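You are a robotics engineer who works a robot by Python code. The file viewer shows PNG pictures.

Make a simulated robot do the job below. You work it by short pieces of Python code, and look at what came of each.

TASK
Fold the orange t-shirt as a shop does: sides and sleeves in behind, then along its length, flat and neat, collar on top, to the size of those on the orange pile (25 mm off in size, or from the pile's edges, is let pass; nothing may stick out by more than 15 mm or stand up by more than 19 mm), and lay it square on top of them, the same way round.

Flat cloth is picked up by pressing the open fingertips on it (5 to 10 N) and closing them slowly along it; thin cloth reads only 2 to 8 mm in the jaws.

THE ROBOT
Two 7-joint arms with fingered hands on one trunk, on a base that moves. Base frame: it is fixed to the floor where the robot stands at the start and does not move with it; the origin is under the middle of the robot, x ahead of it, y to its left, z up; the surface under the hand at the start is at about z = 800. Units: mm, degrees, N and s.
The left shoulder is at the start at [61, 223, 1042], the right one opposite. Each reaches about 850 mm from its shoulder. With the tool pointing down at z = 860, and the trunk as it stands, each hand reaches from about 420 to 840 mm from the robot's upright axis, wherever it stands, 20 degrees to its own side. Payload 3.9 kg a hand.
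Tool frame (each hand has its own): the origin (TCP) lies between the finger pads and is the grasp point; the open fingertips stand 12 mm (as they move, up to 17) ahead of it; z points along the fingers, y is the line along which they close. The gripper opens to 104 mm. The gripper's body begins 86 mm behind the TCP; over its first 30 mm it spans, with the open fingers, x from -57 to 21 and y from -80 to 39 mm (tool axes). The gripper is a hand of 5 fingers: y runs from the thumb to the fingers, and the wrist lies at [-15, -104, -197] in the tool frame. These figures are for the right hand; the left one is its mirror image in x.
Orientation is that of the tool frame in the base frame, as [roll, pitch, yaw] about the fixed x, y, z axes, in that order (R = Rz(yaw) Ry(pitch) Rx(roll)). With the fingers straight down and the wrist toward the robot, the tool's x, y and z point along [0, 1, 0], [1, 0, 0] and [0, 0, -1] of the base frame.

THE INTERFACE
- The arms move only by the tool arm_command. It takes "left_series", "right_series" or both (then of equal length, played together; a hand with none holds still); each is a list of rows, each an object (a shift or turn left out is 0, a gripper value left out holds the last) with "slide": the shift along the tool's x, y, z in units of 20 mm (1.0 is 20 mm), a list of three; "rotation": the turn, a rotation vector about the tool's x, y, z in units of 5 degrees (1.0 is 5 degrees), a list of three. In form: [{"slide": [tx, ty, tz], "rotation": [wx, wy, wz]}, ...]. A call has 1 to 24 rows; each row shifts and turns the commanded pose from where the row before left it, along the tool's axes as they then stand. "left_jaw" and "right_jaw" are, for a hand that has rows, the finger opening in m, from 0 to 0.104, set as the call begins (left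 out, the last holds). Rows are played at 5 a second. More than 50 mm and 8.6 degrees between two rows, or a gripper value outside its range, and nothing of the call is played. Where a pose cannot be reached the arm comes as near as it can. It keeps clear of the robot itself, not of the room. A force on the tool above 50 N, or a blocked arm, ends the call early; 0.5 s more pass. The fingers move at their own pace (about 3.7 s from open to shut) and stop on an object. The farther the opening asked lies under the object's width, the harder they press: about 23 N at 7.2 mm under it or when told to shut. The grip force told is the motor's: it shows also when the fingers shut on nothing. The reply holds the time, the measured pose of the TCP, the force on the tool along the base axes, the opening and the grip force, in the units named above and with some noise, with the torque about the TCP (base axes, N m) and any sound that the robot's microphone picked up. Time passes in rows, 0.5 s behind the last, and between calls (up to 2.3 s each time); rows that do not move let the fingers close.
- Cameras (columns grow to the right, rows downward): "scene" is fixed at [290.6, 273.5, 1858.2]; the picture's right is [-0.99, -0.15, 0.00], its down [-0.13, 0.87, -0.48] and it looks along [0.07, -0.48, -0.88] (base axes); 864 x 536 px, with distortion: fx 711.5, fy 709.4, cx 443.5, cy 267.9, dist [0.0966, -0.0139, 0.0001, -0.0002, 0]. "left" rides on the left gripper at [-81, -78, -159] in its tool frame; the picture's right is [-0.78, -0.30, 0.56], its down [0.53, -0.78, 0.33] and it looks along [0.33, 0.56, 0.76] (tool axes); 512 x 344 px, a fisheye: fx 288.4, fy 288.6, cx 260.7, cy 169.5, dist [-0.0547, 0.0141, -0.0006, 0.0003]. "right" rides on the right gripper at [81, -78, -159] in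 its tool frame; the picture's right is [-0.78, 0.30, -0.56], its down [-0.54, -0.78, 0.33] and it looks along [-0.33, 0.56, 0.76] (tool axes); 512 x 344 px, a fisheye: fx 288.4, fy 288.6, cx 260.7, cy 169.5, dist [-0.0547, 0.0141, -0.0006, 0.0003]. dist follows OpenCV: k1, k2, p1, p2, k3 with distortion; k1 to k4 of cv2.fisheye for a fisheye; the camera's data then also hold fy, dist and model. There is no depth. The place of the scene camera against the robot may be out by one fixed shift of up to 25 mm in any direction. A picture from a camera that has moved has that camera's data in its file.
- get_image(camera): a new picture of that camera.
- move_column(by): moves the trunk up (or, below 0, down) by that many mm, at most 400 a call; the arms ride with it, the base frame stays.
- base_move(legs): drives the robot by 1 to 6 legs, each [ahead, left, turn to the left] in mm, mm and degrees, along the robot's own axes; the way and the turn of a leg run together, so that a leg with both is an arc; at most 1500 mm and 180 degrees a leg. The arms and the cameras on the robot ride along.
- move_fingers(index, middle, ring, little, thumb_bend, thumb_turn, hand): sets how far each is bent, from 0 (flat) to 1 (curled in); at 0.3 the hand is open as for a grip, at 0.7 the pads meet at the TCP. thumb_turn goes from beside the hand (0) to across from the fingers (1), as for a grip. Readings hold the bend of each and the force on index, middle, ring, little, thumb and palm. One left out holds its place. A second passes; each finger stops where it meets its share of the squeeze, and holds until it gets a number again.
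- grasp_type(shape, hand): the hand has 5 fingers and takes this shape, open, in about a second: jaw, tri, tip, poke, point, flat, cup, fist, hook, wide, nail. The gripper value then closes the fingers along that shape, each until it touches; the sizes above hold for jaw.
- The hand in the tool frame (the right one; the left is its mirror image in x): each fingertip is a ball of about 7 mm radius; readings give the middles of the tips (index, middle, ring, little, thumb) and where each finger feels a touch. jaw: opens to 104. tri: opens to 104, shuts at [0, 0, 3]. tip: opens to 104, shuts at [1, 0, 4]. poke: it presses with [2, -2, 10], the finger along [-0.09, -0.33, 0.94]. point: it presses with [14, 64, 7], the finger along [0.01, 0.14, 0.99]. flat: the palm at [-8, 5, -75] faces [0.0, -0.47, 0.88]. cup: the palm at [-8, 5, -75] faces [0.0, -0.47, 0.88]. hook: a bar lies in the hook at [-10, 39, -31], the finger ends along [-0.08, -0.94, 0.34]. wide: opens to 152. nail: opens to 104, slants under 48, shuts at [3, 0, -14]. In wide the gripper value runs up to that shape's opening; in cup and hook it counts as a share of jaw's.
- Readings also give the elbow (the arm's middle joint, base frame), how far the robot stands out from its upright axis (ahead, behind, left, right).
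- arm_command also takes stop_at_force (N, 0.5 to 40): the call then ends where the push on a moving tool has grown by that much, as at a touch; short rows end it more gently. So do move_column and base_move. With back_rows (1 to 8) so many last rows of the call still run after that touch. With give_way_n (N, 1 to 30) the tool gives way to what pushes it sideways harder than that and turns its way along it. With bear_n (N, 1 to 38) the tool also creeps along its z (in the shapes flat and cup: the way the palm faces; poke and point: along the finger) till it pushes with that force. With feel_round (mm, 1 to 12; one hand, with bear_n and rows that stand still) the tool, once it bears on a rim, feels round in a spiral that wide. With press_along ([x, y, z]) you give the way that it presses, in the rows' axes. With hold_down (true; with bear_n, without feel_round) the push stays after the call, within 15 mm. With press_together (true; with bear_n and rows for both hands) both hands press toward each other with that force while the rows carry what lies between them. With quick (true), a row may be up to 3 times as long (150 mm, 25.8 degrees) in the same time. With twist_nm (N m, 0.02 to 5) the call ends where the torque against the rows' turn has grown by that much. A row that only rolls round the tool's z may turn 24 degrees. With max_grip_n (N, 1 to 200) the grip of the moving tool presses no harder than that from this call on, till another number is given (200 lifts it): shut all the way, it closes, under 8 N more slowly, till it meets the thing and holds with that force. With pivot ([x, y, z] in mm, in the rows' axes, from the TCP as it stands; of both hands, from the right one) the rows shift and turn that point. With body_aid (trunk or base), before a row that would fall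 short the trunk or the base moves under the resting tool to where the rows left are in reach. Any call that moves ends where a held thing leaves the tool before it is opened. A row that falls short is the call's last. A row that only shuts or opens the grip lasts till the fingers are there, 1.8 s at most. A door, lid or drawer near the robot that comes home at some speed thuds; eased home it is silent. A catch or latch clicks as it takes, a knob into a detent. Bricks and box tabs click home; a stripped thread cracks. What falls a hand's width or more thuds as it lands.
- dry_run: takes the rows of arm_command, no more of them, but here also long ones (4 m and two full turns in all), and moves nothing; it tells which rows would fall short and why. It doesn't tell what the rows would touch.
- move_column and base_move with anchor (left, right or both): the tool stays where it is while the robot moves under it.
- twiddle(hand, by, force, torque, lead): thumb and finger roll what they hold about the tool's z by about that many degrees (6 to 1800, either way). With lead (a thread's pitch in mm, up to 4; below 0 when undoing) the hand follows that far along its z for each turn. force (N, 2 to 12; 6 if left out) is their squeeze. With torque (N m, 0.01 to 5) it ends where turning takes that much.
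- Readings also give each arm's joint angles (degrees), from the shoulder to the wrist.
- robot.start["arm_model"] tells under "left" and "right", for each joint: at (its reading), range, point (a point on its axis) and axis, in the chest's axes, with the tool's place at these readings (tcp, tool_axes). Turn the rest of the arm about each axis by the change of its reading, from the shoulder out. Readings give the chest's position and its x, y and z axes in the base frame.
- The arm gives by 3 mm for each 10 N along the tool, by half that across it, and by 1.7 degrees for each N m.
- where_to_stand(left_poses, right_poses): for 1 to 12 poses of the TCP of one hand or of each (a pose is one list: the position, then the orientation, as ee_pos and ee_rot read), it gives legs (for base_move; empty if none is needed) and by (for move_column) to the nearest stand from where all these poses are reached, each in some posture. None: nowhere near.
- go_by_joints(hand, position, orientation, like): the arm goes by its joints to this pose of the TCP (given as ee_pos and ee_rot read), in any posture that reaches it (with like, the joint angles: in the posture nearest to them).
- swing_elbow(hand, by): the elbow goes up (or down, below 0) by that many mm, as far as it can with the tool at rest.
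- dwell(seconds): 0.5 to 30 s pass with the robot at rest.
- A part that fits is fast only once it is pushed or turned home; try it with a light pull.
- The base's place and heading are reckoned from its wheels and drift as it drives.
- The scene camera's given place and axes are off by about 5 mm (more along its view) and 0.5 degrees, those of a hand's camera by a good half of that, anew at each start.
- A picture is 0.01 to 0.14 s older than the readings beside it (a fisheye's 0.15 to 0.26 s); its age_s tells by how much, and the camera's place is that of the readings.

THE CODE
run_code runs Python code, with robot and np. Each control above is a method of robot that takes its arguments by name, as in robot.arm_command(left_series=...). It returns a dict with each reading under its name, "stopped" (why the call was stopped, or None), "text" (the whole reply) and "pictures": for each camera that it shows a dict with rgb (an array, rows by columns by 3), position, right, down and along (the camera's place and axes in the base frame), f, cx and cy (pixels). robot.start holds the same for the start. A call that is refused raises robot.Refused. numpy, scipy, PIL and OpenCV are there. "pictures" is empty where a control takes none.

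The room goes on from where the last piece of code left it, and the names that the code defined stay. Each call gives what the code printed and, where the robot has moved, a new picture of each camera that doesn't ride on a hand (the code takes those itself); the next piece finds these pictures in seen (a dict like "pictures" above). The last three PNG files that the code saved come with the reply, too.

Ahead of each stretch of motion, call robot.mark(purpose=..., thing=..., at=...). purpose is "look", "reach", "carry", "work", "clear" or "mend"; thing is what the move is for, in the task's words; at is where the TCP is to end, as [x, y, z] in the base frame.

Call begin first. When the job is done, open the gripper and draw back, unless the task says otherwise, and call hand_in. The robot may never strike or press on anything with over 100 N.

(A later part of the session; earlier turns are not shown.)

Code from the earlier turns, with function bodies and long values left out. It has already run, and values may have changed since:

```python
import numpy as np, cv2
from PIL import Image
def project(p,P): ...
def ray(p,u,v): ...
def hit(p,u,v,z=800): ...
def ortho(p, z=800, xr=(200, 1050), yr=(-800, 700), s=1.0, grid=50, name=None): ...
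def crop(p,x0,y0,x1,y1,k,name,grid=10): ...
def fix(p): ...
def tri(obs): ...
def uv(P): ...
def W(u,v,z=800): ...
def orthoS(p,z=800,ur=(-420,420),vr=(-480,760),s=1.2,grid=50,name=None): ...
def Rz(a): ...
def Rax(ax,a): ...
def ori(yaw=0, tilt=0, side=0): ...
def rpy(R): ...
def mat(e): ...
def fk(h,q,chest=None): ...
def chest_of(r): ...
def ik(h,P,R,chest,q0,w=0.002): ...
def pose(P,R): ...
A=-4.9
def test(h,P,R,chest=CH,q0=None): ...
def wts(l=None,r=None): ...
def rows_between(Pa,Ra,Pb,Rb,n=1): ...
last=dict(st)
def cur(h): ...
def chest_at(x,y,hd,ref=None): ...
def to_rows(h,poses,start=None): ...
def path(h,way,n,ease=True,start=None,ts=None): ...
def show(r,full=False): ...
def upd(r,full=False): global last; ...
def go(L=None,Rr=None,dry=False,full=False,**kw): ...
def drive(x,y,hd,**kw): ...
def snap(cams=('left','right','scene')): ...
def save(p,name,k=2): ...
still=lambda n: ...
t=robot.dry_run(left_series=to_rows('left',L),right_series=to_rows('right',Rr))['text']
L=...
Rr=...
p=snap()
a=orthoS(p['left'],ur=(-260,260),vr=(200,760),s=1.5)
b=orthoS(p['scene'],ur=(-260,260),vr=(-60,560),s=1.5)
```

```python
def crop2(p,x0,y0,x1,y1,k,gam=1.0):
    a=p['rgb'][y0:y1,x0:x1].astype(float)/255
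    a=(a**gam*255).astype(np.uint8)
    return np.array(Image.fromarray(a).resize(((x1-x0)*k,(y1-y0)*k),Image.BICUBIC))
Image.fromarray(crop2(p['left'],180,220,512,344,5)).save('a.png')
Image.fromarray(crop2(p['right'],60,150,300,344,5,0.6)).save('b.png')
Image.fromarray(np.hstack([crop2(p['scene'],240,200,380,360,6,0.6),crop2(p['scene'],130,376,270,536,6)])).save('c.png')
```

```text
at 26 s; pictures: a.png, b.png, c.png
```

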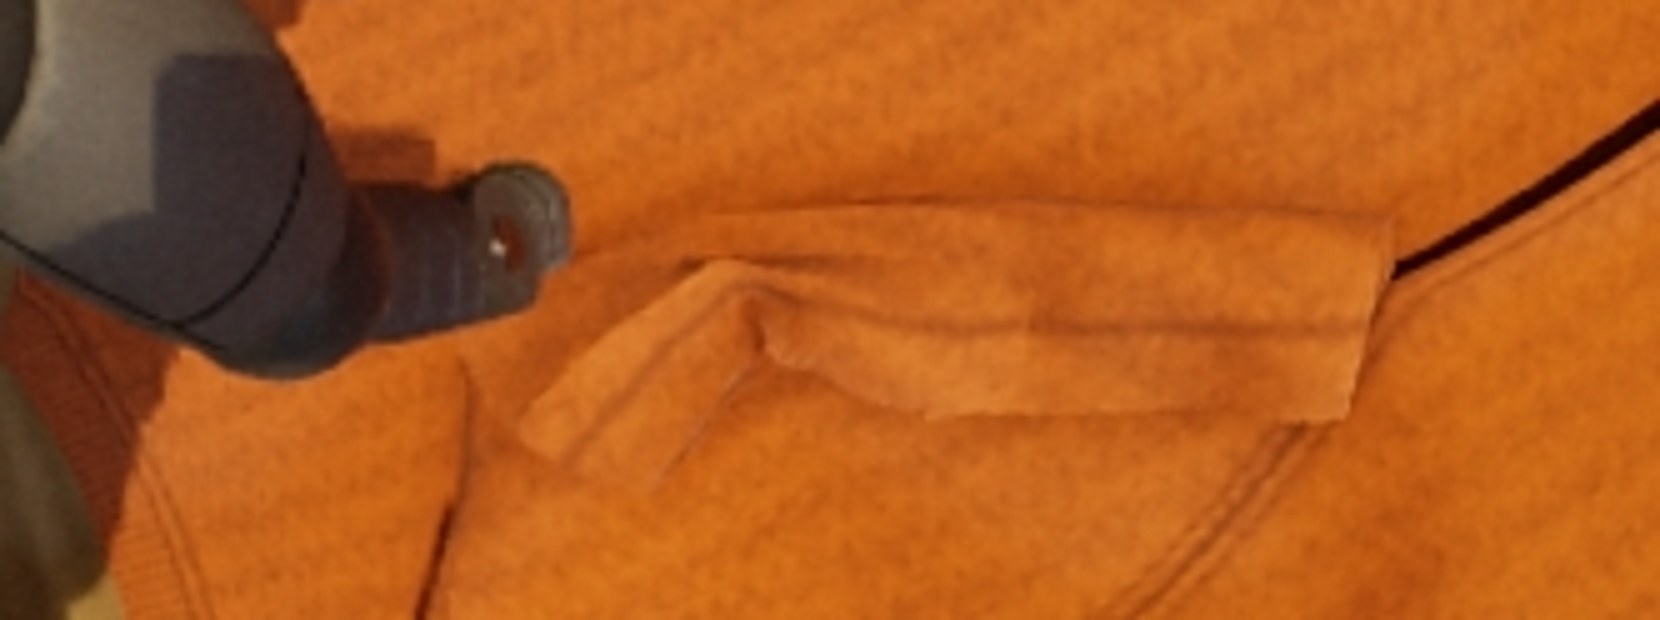

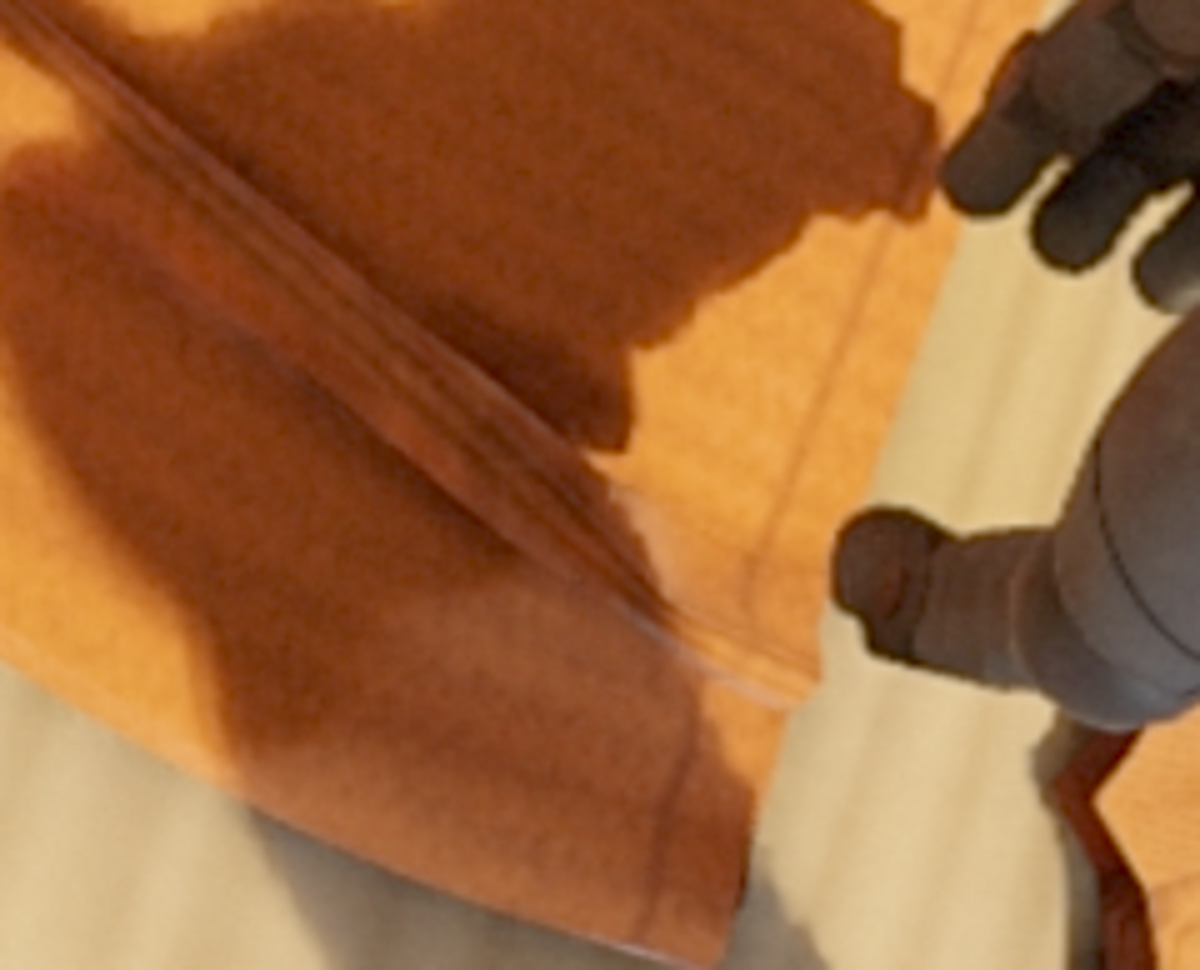

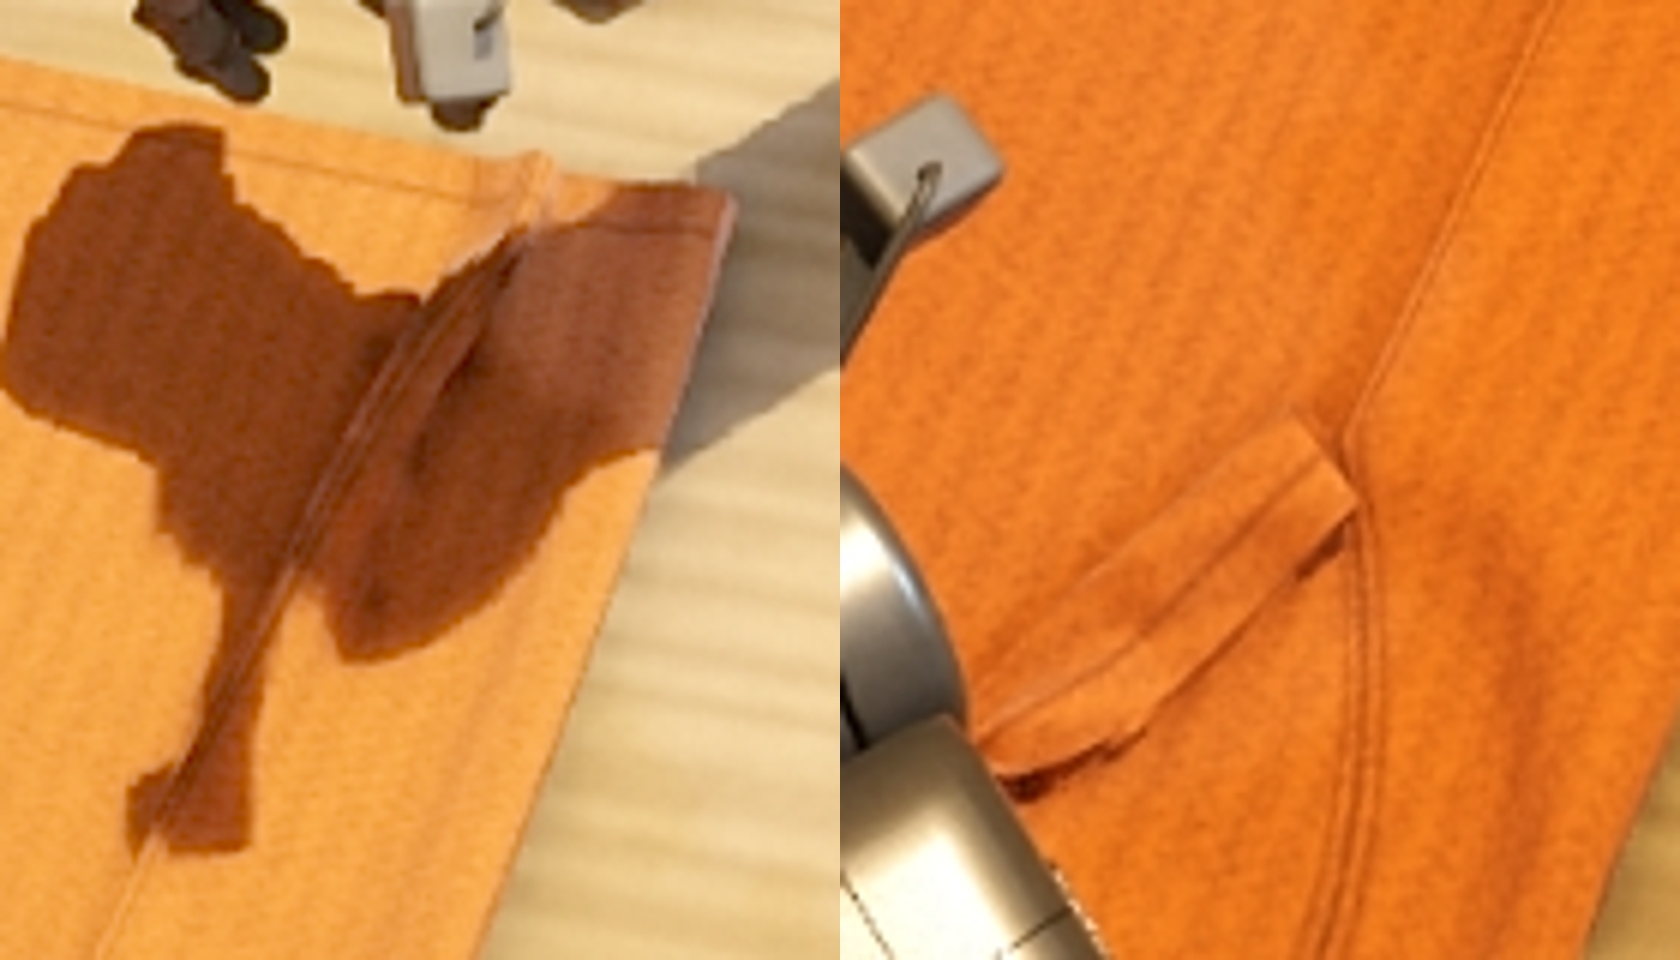

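```python
def tipTCP(P,R,y=29,z=4):
    # TCP for the finger-ball centres at P
    return np.array(P)-R@np.array([0,y,z])
RLs=ori(A-15,-12);RRs=ori(A,-12)
robot.mark(purpose='work',thing='smooth the folded cuff and hem corner of the orange t-shirt',at=[float(x) for x in tipTCP(W(85,468,816),RLs)])
L=path('left',[(tipTCP(W(-25,498,860),RLs),RLs),(tipTCP(W(-48,503,828),RLs),RLs),(tipTCP(W(-42,501,815.5),RLs),RLs)],8)
Rr=path('right',[(tipTCP(W(-95,42,865),RRs),RRs),(tipTCP(W(-116,42,830),RRs),RRs),(tipTCP(W(-110,42,815.5),RRs),RRs)],8)
L+=path('left',[(tipTCP(W(85,468,815),RLs),RLs)],10,start=L[-1],ease=False)
Rr+=path('right',[(tipTCP(W(-22,42,814.5),RRs),RRs)],10,start=Rr[-1],ease=False)
L+=path('left',[(tipTCP(W(100,465,875),RLs),RLs)],4,start=L[-1])
Rr+=path('right',[(tipTCP(W(-5,42,875),RRs),RRs)],4,start=Rr[-1])
t=robot.dry_run(left_series=to_rows('left',L),right_series=to_rows('right',Rr))['text'];print(t)
def look(ur=(-260,260),vr1=(200,760),vr2=(-60,560),z=800,cam='left'):
    global p
    p=snap()
    save(p['left'],'a.png');save(p['right'],'b.png')
    a=orthoS(p[cam],z=z,ur=ur,vr=vr1,s=1.5);b=orthoS(p['scene'],z=z,ur=ur,vr=vr2,s=1.5)
    Image.fromarray(np.hstack([a,b])).save('c.png')
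if t.startswith('every row'):
    r=go(L,Rr);look()
```

```text
every row is in reach
left fingertips at the last pose, as now bent (base frame): [[789.0, 90.0, 875.0], [794.0, 106.0, 876.0], [800.0, 122.0, 879.0], [810.0, 135.0, 891.0], [735.0, 116.0, 889.0]]
right fingertips at the last pose, as now bent (base frame): [[650.0, -309.0, 875.0], [648.0, -326.0, 875.0], [649.0, -343.0, 878.0], [652.0, -359.0, 890.0], [592.0, -310.0, 888.0]]
t 31.2 stopped None base [55.5, -21.4, -0.8]
left uvz [ 73.  471.4 885.9] rot [-168.3, 0.1, 70.1] F [-0.2, 0.3, -0.4] w 42.6 grip 0.1 ff [0.1, 0.1, 0.0, 0.0, 0.0, 0.0] q [102.8, 16.9, -81.1, 46.2, 80.8, -73.4, 10.0]
right uvz [-32.5  42.2 885.1] rot [-168.3, -0.1, 85.5] F [-0.5, 0.0, -0.2] w 42.9 grip 0.0 ff [0.1, 0.0, 0.0, 0.0, 0.0, 0.0] q [106.9, 54.6, -88.6, 95.7, -103.6, 78.5, -133.8]
at 31 s; pictures: scene, a.png, b.png, c.png
```

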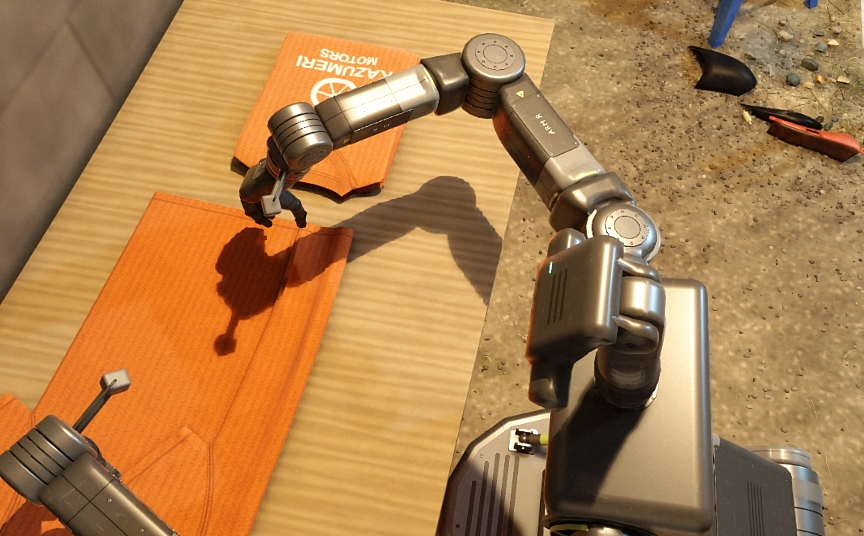

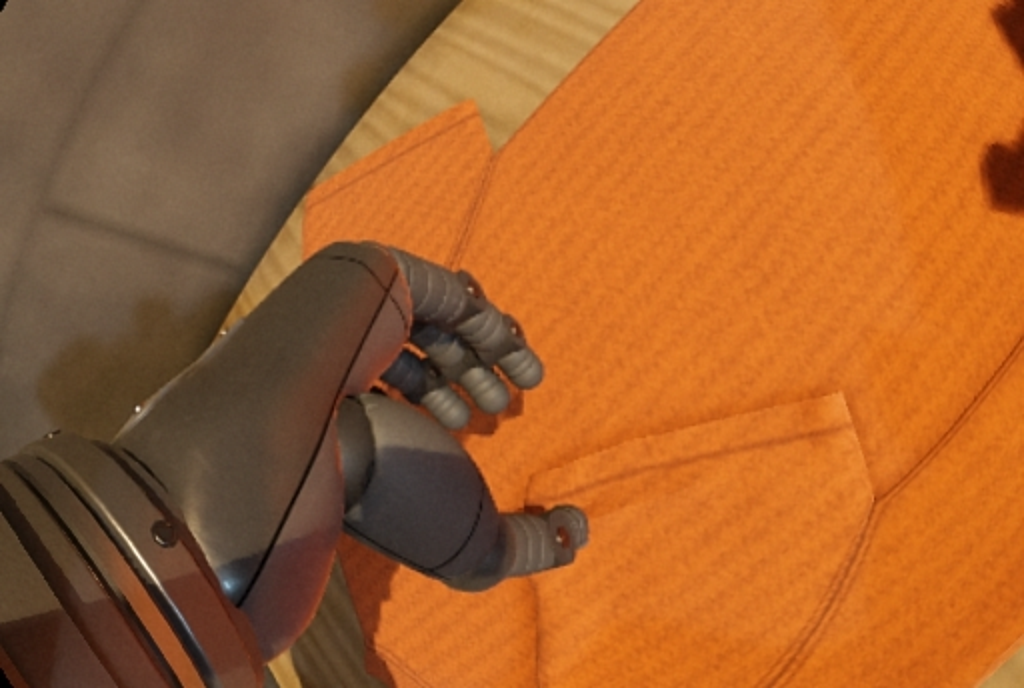

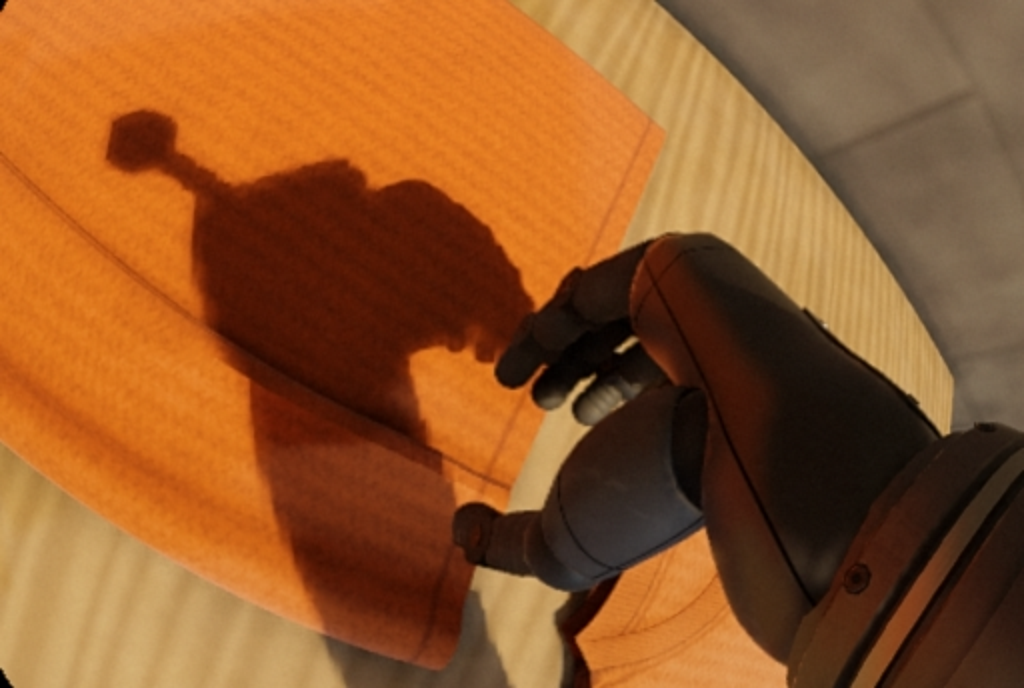

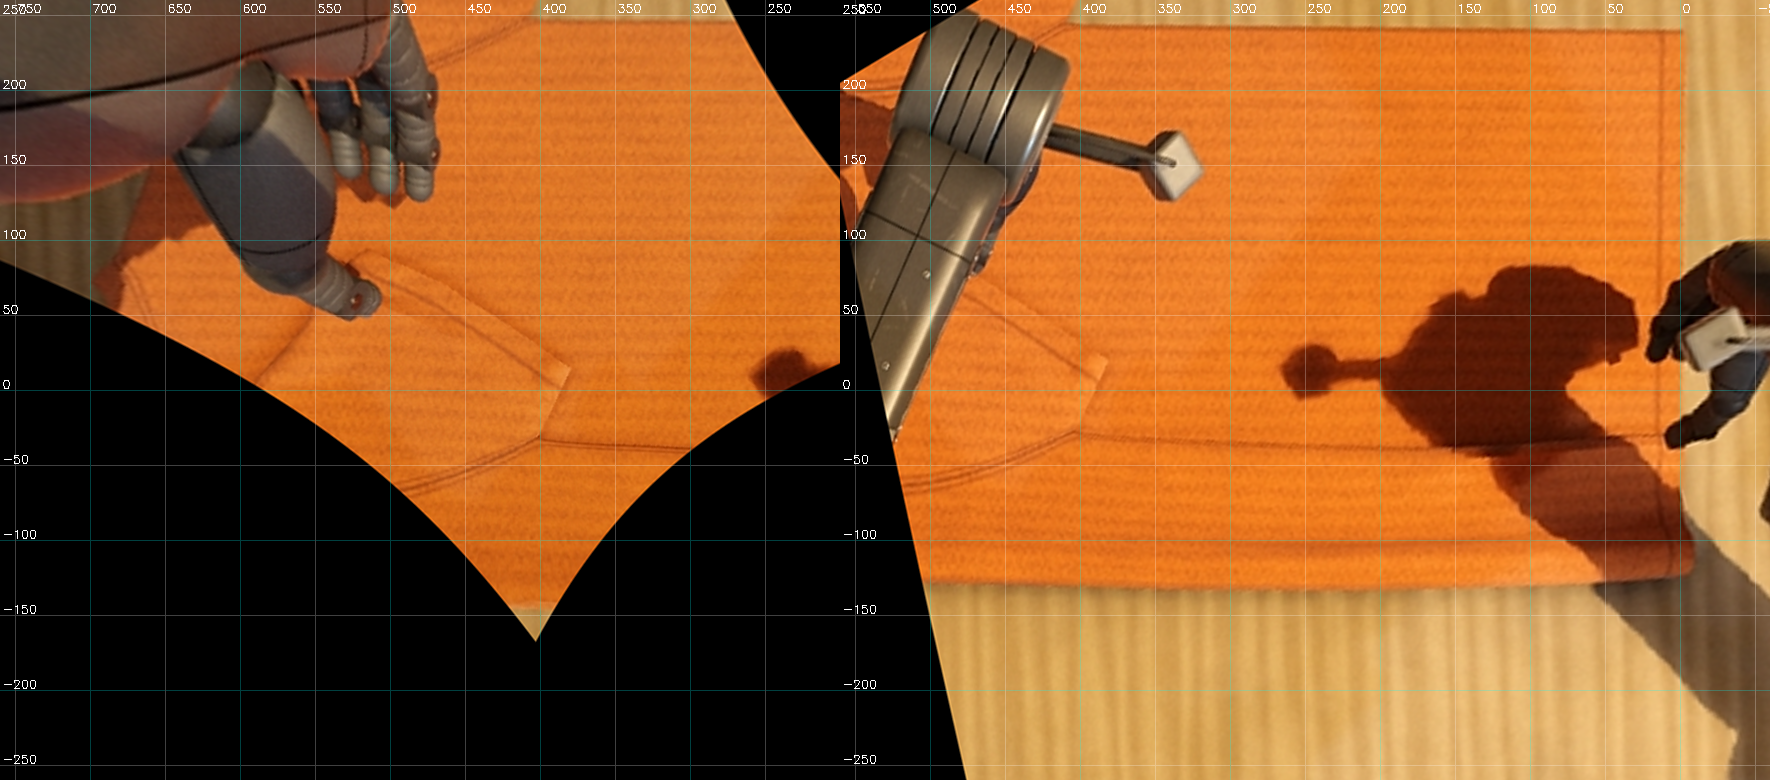

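```python
qL=last['left_joint angles'];qR=last['right_joint angles']
def chain(h,poses,c,q0=None,verbose=True):
    q=np.array(last[h+'_joint angles'] if q0 is None else q0,float);worst=0
    for P,R in poses:
        q,e=ik(h,P,R,c,q);worst=max(worst,e)
        if verbose: print('   ',h[0],uv(P),np.round(q),round(e,1),np.round(fk(h,q,c)[2][3]))
    return worst,q
LP=[(W(334,503,860),ori(A)),(W(334,503,813),ori(A)),(W(140,503,970),ori(A,15)),(W(-25,503,830),ori(A,40))]
RP=[(W(218,26,860),ori(A)),(W(218,26,813),ori(A)),(W(140,26,860),ori(A,15)),(W(85,26,828),ori(A,40))]
for b in ((225,0,-15),(210,-30,-20),(200,0,-25),(225,-50,-20)):
    c=chest_at(*b);print(b);chain('left',LP,c);chain('right',RP,c)
print(wts([pose(*x) for x in LP[:3]],[pose(*x) for x in RP[:3]]))
print(wts([pose(*x) for x in LP],[pose(*x) for x in RP]))
```

```text
(225, 0, -15)
    l [334. 503. 860.] [ 99.  33. -83.  51.  67. -61.  31.] 0.0 [ 658.  281. 1038.]
    l [334. 503. 813.] [ 95.  33. -84.  50.  66. -57.  33.] 0.0 [ 657.  281. 1017.]
    l [140. 503. 970.] [104.  63. -76. 119.  53. -81.  64.] 0.0 [ 572.  430. 1057.]
    l [-25. 503. 830.] [-13.  45. -22. 142. -53. -57.  79.] 55.5 [325. 436. 818.]
    r [218.  26. 860.] [ 101.   29.  -89.   65. -108.   59. -149.] 0.0 [ 476. -448. 1046.]
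    r [218.  26. 813.] [  97.   29.  -90.   65. -111.   55. -148.] 0.0 [ 476. -447. 1025.]
    r [140.  26. 860.] [  94.   49.  -85.  102. -135.   56. -124.] 0.0 [ 390. -518. 1018.]
    r [ 85.  26. 828.] [  23.   22.   -8.  120. -162.   51. -170.] 10.6 [ 278. -371.  748.]
(210, -30, -20)
    l [334. 503. 860.] [ 98.  43. -82.  53.  69. -61.  28.] 0.0 [ 651.  268. 1036.]
    l [334. 503. 813.] [ 94.  43. -83.  53.  67. -56.  30.] 0.0 [ 650.  267. 1016.]
    l [140. 503. 970.] [103.  75. -75. 119.  55. -78.  59.] 0.0 [ 544.  415. 1052.]
    l [-25. 503. 830.] [-34.  35.  11. 142. -41. -32.  76.] 54.3 [245. 394. 838.]
    r [218.  26. 860.] [ 100.   15.  -87.   53. -108.   59. -153.] 0.0 [ 472. -434. 1044.]
    r [218.  26. 813.] [  96.   15.  -88.   53. -110.   55. -151.] 0.0 [ 472. -433. 1020.]
    r [140.  26. 860.] [  93.   36.  -83.   95. -136.   58. -125.] 0.0 [ 393. -521. 1009.]
    r [ 85.  26. 828.] [  30.   18.  -17.  114. -162.   50. -170.] 21.3 [ 278. -394.  753.]
(200, 0, -25)
    l [334. 503. 860.] [ 98.  47. -82.  55.  67. -62.  31.] 0.0 [ 658.  282. 1036.]
    l [334. 503. 813.] [ 94.  47. -83.  55.  66. -57.  33.] 0.0 [ 657.  281. 1017.]
    l [140. 503. 970.] [103.  78. -74. 121.  54. -80.  62.] 0.0 [ 561.  423. 1051.]
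    l [-25. 503. 830.] [-33.  33.   6. 142. -52. -40.  80.] 58.7 [265. 409. 829.]
    r [218.  26. 860.] [ 100.    2.  -85.   32. -101.   56. -169.] 0.0 [ 462. -362. 1044.]
    r [218.  26. 813.] [  96.    2.  -86.   31. -103.   52. -168.] 0.0 [ 462. -360. 1020.]
    r [140.  26. 860.] [  91.   29.  -80.   85. -132.   54. -135.] 0.0 [ 370. -481.  999.]
    r [ 85.  26. 828.] [  36.   16.  -22.  106. -162.   47. -170.] 12.1 [ 268. -372.  765.]
(225, -50, -20)
    l [334. 503. 860.] [ 98.  48. -82.  60.  68. -62.  30.] 0.0 [ 655.  275. 1035.]
    l [334. 503. 813.] [ 93.  48. -83.  59.  67. -56.  31.] 0.0 [ 654.  275. 1016.]
    l [140. 503. 970.] [102.  80. -74. 122.  57. -77.  58.] 0.0 [ 537.  411. 1051.]
    l [-25. 503. 830.] [-51. 113. -16. 142. -57. -99. 142.] 56.4 [ 569.  383. 1083.]
    r [218.  26. 860.] [ 101.   17.  -89.   61. -109.   60. -146.] 0.0 [ 481. -463. 1049.]
    r [218.  26. 813.] [  97.   17.  -91.   61. -112.   56. -144.] 0.0 [ 481. -463. 1025.]
    r [140.  26. 860.] [  95.   36.  -86.   99. -138.   60. -120.] 0.0 [ 408. -541. 1016.]
    r [ 85.  26. 828.] [  28.   17.  -17.  118. -162.   52. -170.] 27.2 [ 284. -407.  748.]
legs: None by: None
legs: None by: None
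at 31 s; pictures: scene
```

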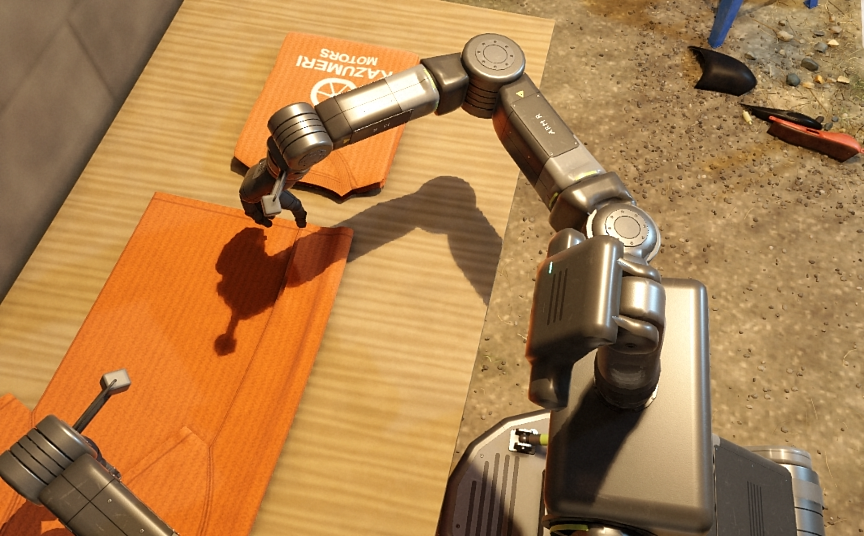

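```python
print(wts([pose(*LP[1])],[pose(*RP[1])]))
print(wts([pose(*LP[0])],[pose(*RP[0])]))
print(wts([pose(*LP[2])],[pose(*RP[2])]))
print(wts([pose(*LP[1])]))
print(wts([pose(W(300,503,813),ori(A))],[pose(*RP[1])]))
LP=[(W(334,503,850),ori(A)),(W(334,503,813),ori(A)),(W(140,503,970),ori(A,5)),(W(-30,503,830),ori(A,10)),(W(-120,470,825),ori(A+10,-12))]
RP=[(W(218,26,850),ori(A)),(W(218,26,813),ori(A)),(W(140,26,860),ori(A,15)),(W(85,26,828),ori(A,25)),(W(0,40,825),ori(A,-12))]
for b in ((200,-30,-15),(205,-60,-15),(170,-30,-5)):
    c=chest_at(*b);print(b);chain('left',LP,c);chain('right',RP,c)
print(last['chest position'],last['chest axes'])
```

```text
legs: None by: None
legs: None by: None
legs: [[75.0, 0.0, 0.0]] by: 0.0
legs: [[150.0, 150.0, 0.0], [0.0, 0.0, -30.0]] by: 0.0
legs: [[150.0, -75.0, 0.0], [0.0, 0.0, -15.0]] by: 0.0
(200, -30, -15)
    l [334. 503. 850.] [ 98.  30. -82.  38.  71. -58.  21.] 0.0 [ 637.  234. 1035.]
    l [334. 503. 813.] [ 95.  30. -83.  37.  71. -54.  21.] 0.0 [ 636.  233. 1017.]
    l [140. 503. 970.] [107.  62. -77. 105.  65. -81.  52.] 0.0 [ 551.  395. 1066.]
    l [-30. 503. 830.] [ 24.  58.  -9. 142.  37. -94.  53.] 21.5 [443. 421. 878.]
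    l [-120.  470.  825.] [  58.   60.  -41.  142.   65. -113.   84.] 31.6 [520. 400. 935.]
    r [218.  26. 850.] [ 100.   22.  -87.   58. -110.   59. -150.] 0.0 [ 475. -446. 1039.]
    r [218.  26. 813.] [  96.   22.  -89.   58. -111.   55. -148.] 0.0 [ 475. -445. 1021.]
    r [140.  26. 860.] [  93.   42.  -84.   97. -136.   58. -123.] 0.0 [ 397. -527. 1012.]
    r [ 85.  26. 828.] [  82.   51.  -82.  115. -160.   57. -108.] 0.0 [ 344. -552.  974.]
    r [ -0.  40. 825.] [  92.   46.  -80.  110. -114.   81. -126.] 0.0 [ 377. -540. 1012.]
(205, -60, -15)
    l [334. 503. 850.] [ 98.  35. -82.  41.  72. -58.  20.] 0.0 [ 635.  229. 1034.]
    l [334. 503. 813.] [ 95.  34. -82.  41.  72. -54.  20.] 0.0 [ 635.  228. 1017.]
    l [140. 503. 970.] [106.  67. -76. 106.  66. -80.  49.] 0.0 [ 537.  383. 1062.]
    l [-30. 503. 830.] [  5.  94.  -5. 142.  43. -63.  75.] 22.8 [ 425.  448. 1064.]
    l [-120.  470.  825.] [-38. 106.  46. 142.  76. -79.  86.] 37.2 [ 485.  415. 1102.]
    r [218.  26. 850.] [ 101.   21.  -90.   62. -111.   59. -144.] 0.0 [ 484. -470. 1044.]
    r [218.  26. 813.] [  98.   21.  -91.   61. -113.   56. -142.] 0.0 [ 484. -470. 1026.]
    r [140.  26. 860.] [  95.   39.  -86.  100. -138.   61. -118.] 0.0 [ 414. -548. 1019.]
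    r [ 85.  26. 828.] [  91.   48.  -94.  117. -162.   61.  -99.] 0.5 [ 372. -575. 1001.]
    r [ -0.  40. 825.] [  99.   43.  -88.  112. -113.   78. -119.] 0.0 [ 398. -561. 1035.]
(170, -30, -5)
    l [334. 503. 850.] [ 99.   4. -80.   7.  77. -47.   5.] 32.3 [ 577.  161. 1038.]
    l [334. 503. 813.] [ 96.   4. -81.   7.  77. -44.   5.] 33.4 [ 576.  161. 1020.]
    l [140. 503. 970.] [108.  43. -80.  89.  65. -75.  47.] 0.0 [ 516.  372. 1079.]
    l [-30. 503. 830.] [ 90.  65. -87. 134.  37. -74.  77.] 0.0 [ 429.  458. 1015.]
    l [-120.  470.  825.] [ 94.  56. -83. 138.  63. -94.  89.] 0.0 [ 467.  429. 1022.]
    r [218.  26. 850.] [ 101.   35.  -89.   62. -109.   58. -147.] 0.0 [ 478. -454. 1043.]
    r [218.  26. 813.] [  97.   35.  -90.   62. -111.   55. -146.] 0.0 [ 478. -453. 1026.]
    r [140.  26. 860.] [  95.   54.  -86.  100. -136.   57. -121.] 0.0 [ 399. -530. 1023.]
    r [ 85.  26. 828.] [  84.   63.  -85.  117. -161.   56. -103.] 0.0 [ 349. -555.  995.]
    r [ -0.  40. 825.] [  95.   58.  -84.  112. -112.   78. -124.] 0.0 [ 379. -543. 1026.]
[79.4, -25.0, 1048.5] [[0.9834, -0.0093, -0.181], [0.0097, 1.0, 0.001], [0.181, -0.0027, 0.9835]]
at 31 s; pictures: scene
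```

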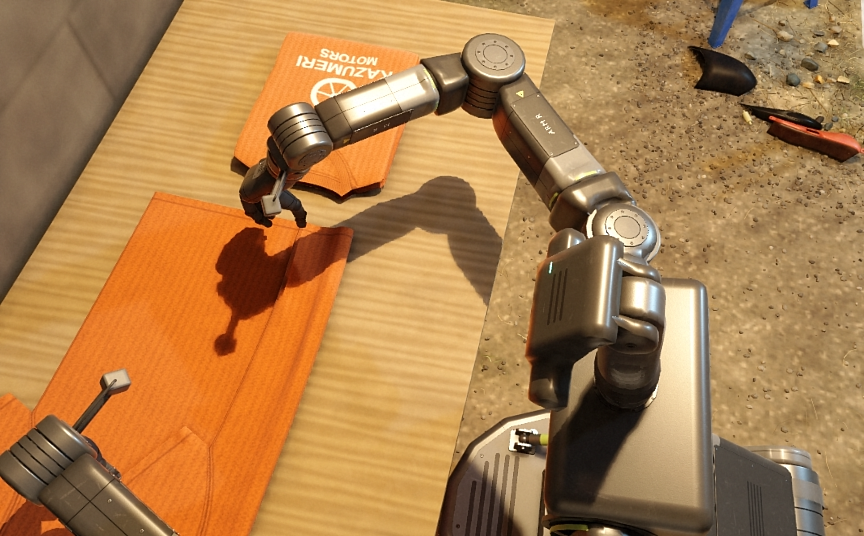

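```python
robot.mark(purpose='reach',thing='far sleeve and far hem corner of the orange t-shirt',at=[float(x) for x in W(334,503,845)])
r=drive(208,-40,-16,anchor='both')
if not r['stopped']:
    L=path('left',[(W(250,495,880),ori(A-3,-3)),(W(334,503,845),ori(A))],12);Rr=path('right',[(W(140,32,880),ori(A,-3)),(W(218,26,845),ori(A))],12)
    t=robot.dry_run(left_series=to_rows('left',L),right_series=to_rows('right',Rr))['text'];print(t)
    if t.startswith('every row'):
        r=go(L,Rr,left_jaw=0.036,right_jaw=0.036,full=True)
p=snap()
save(p['left'],'a.png');save(p['right'],'b.png')
a=orthoS(p['left'],ur=(100,430),vr=(300,700),s=2);b=orthoS(p['right'],ur=(100,430),vr=(-100,300),s=2)
Image.fromarray(np.hstack([a,b])).save('c.png')
```

```text
t 34.9 stopped None base [198.9, -61.0, -15.2]
left uvz [ 66.5 475.3 885.9] rot [-168.1, 0.1, 70.2] F [-0.1, 0.0, -0.2] w 42.6 grip 0.1 ff [0.0, 0.0, 0.1, 0.0, 0.0, 0.0] q [102.0, 68.5, -81.1, 110.8, 78.7, -79.8, 38.7]
right uvz [-38.1  45.9 885.3] rot [-168.3, 0.1, 85.3] F [0.5, 0.1, -0.3] w 42.9 grip 0.0 ff [0.0, 0.0, 0.0, 0.0, 0.1, 0.1] q [108.0, 44.4, -88.1, 117.6, -104.3, 82.3, -116.6]
every row is in reach
left fingertips at the last pose, as now bent (base frame): [[1055.0, 104.0, 841.0], [1057.0, 121.0, 841.0], [1058.0, 138.0, 844.0], [1062.0, 152.0, 857.0], [996.0, 115.0, 842.0]]
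right fingertips at the last pose, as now bent (base frame): [[899.0, -349.0, 841.0], [898.0, -366.0, 841.0], [898.0, -383.0, 845.0], [898.0, -398.0, 857.0], [840.0, -350.0, 842.0]]
t 38.6 stopped None base [198.8, -60.9, -15.1]
left uvz [334.1 502.7 844.9] rot [-179.8, -0.2, 85.0] F [-2.6, 0.4, -0.4] w 36.9 grip 0.0 ff [0.1, 2.1, 0.0, 0.0, 0.0, 0.1] q [96.9, 34.9, -79.2, 40.9, 70.0, -58.3, 19.0]
   tips [[-5.3, 24.7, 4.4], [10.9, 24.8, 4.0], [28.3, 25.4, 1.6], [43.8, 27.4, -12.0], [-0.1, -26.3, 3.1]]
right uvz [217.8  24.7 844.7] rot [-179.8, 0.0, 85.2] F [0.2, 0.3, -0.6] w 36.9 grip 0.1 ff [0.0, 0.0, 0.0, 0.0, 0.0, 0.0] q [99.5, 19.1, -87.9, 58.3, -110.9, 59.2, -146.4]
   tips [[6.4, 25.0, 4.3], [-10.8, 25.0, 4.0], [-27.6, 26.1, 0.7], [-43.2, 27.0, -11.5], [0.7, -25.9, 3.3]]
at 39 s; pictures: scene, a.png, b.png, c.png
```

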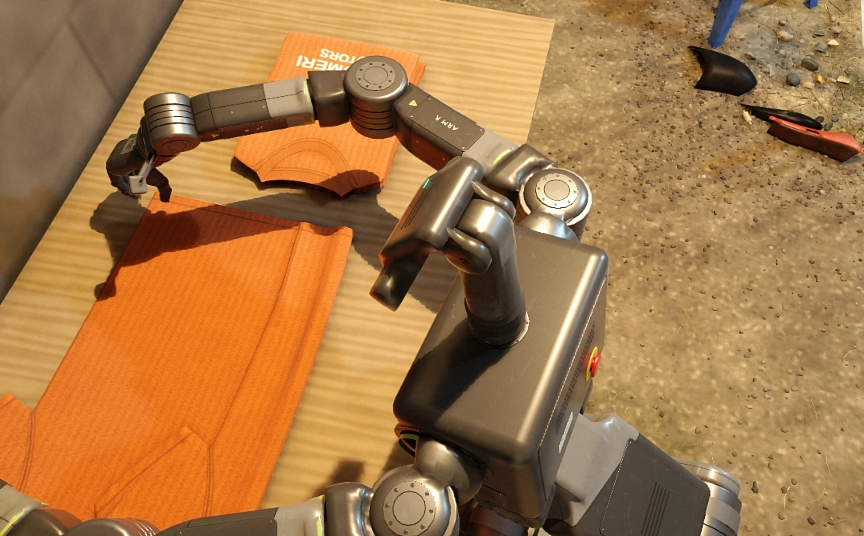

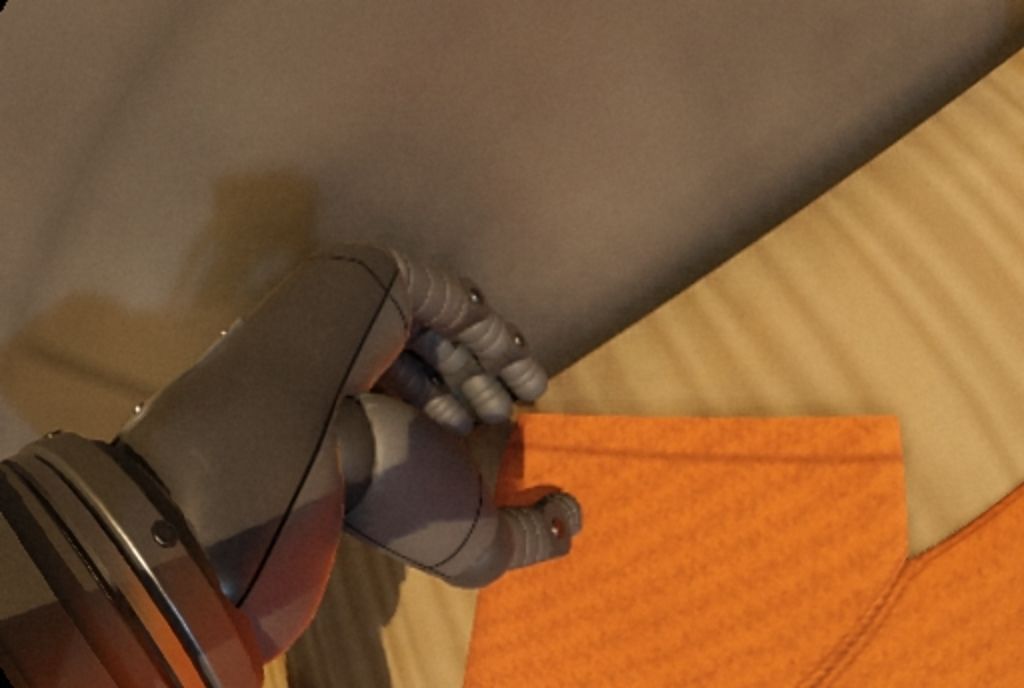

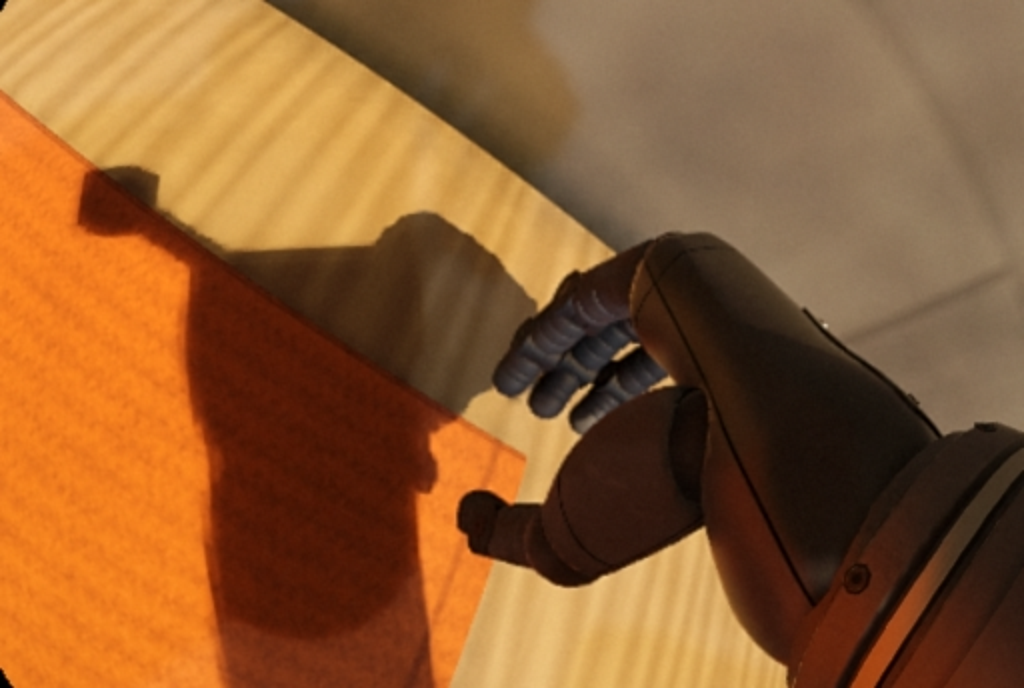

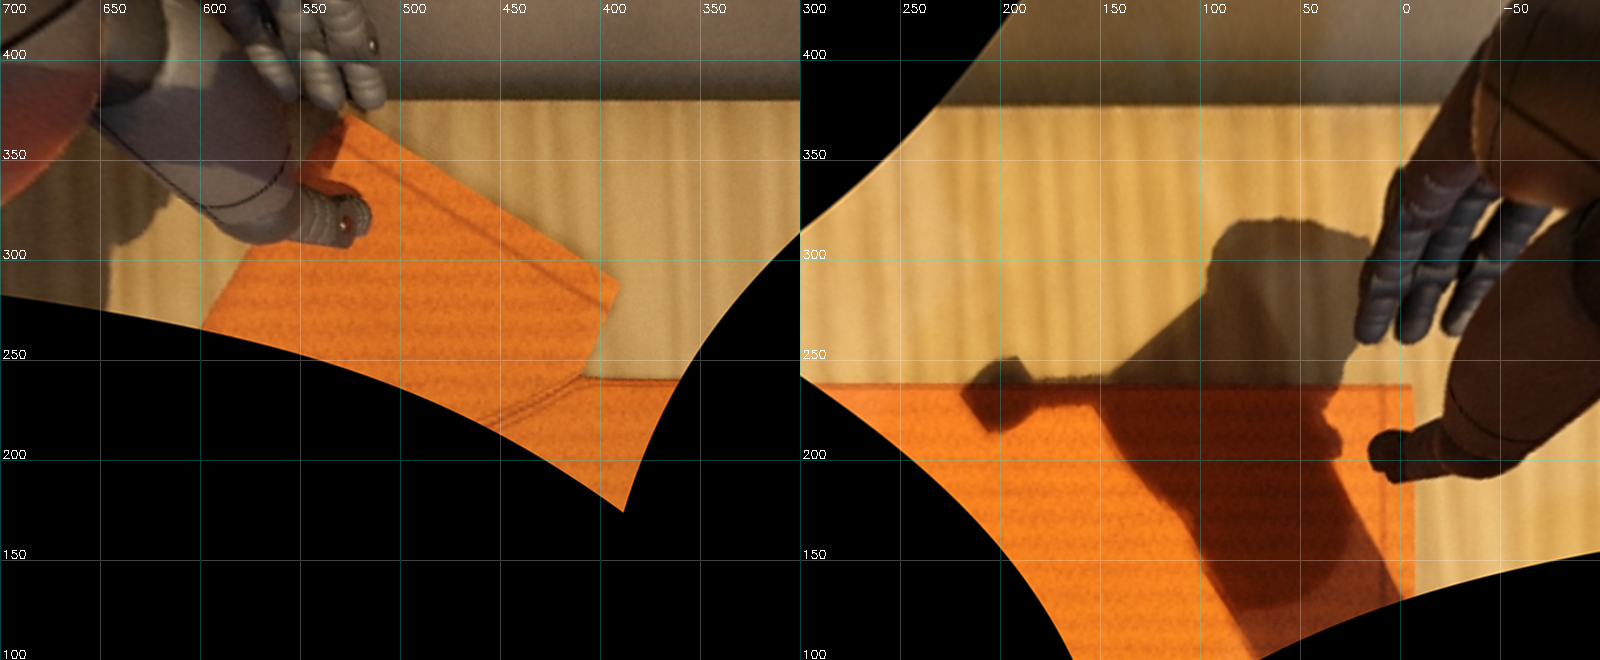

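```python
def drive(x,y,hd,**kw):
    bx,by,bh=last['robot x, y, heading'];th=hd-bh
    d=Rz(-bh-th/2)@np.array([x-bx,y-by,0.])/np.sinc(np.radians(th)/2/np.pi)
    return upd(robot.base_move(legs=[[float(d[0]),float(d[1]),float(th)]],**kw))
robot.mark(purpose='reach',thing='far sleeve and far hem corner of the orange t-shirt',at=[float(x) for x in W(323,497,813)])
L=path('left',[(W(324,499,840),ori(A)),(W(323,497,817),ori(A))],4);Rr=path('right',[(W(211,24,817),ori(A))],4)
r=go(L,Rr)
r=upd(robot.arm_command(left_series=still(6),right_series=still(6),bear_n=7))
print(r['left_torque'],r['right_torque'])
if min(r['left_ft_force'][2],r['right_ft_force'][2])>4.5 and abs(r['left_ft_force'][0])<2:
    robot.mark(purpose='work',thing='pinch the far sleeve and hem corner of the orange t-shirt',at=[float(x) for x in W(305,497,813)])
    rows=[{'slide':[0,-2.9/20,0],'rotation':[0,0,0]} for _ in range(6)]+still(4)
    r=upd(robot.arm_command(left_series=rows,right_series=rows,left_jaw=0.0,right_jaw=0.0,bear_n=7),True)
p=snap(('left','right'))
save(p['left'],'a.png');save(p['right'],'b.png')
```

```text
t 40.0 stopped None base [198.8, -60.9, -15.1]
left uvz [323.3 497.6 817.4] rot [179.6, 0.2, 85.0] F [-0.1, 0.4, 0.0] w 36.9 grip 0.1 ff [0.0, 0.1, 0.1, 0.1, 0.0, 0.1] q [94.3, 38.0, -81.9, 47.8, 69.0, -55.1, 24.8]
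right uvz [211.2  24.  817.1] rot [179.8, -0.1, 85.2] F [0.4, 0.3, 0.0] w 36.9 grip 0.0 ff [0.0, 0.1, 0.0, 0.0, 0.0, 0.0] q [97.0, 20.6, -89.1, 61.2, -113.5, 56.7, -143.5]
t 41.6 stopped None base [198.8, -60.9, -15.1]
left uvz [323.5 497.  813.1] rot [179.4, 0.3, 85.0] F [0.2, 0.9, 7.7] w 36.5 grip 0.1 ff [0.0, 0.0, 0.1, 0.0, 0.1, 0.0] q [93.7, 37.4, -81.7, 46.6, 69.0, -54.4, 24.3]
right uvz [211.7  24.5 813.5] rot [179.9, -0.3, 85.2] F [0.1, 0.5, 8.3] w 35.7 grip 0.1 ff [0.0, 0.0, 0.1, 0.1, 0.0, 0.0] q [96.5, 20.0, -89.1, 59.9, -113.2, 56.1, -144.2]
[-0.02, 0.01, -0.02] [0.03, 0.28, -0.02]
t 44.1 stopped None base [198.8, -60.9, -15.1]
left uvz [306.4 497.8 814.1] rot [179.4, 0.3, 85.1] F [-0.1, 2.0, 7.6] w 0.0 grip 23.3 ff [0.0, 0.0, 0.0, 0.0, 0.1, 0.0] q [93.3, 41.6, -82.0, 55.1, 66.6, -55.8, 29.3]
   tips [[-8.6, 4.8, 4.1], [7.3, 2.4, 4.7], [27.8, 0.2, -0.2], [42.7, 2.0, -11.5], [-1.5, -8.3, 4.2]]
right uvz [194.   24.8 813.9] rot [179.6, -0.3, 85.3] F [0.9, 0.9, 6.2] w 0.0 grip 22.8 ff [0.0, 0.1, 0.0, 0.1, 0.0, 0.0] q [96.7, 23.5, -89.7, 67.2, -115.4, 57.0, -139.8]
   tips [[4.6, 6.2, 4.9], [-13.3, 1.8, 3.7], [-27.6, -1.4, 0.0], [-42.9, 2.8, -12.6], [0.2, -6.7, 4.4]]
at 44 s; pictures: scene, a.png, b.png
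```

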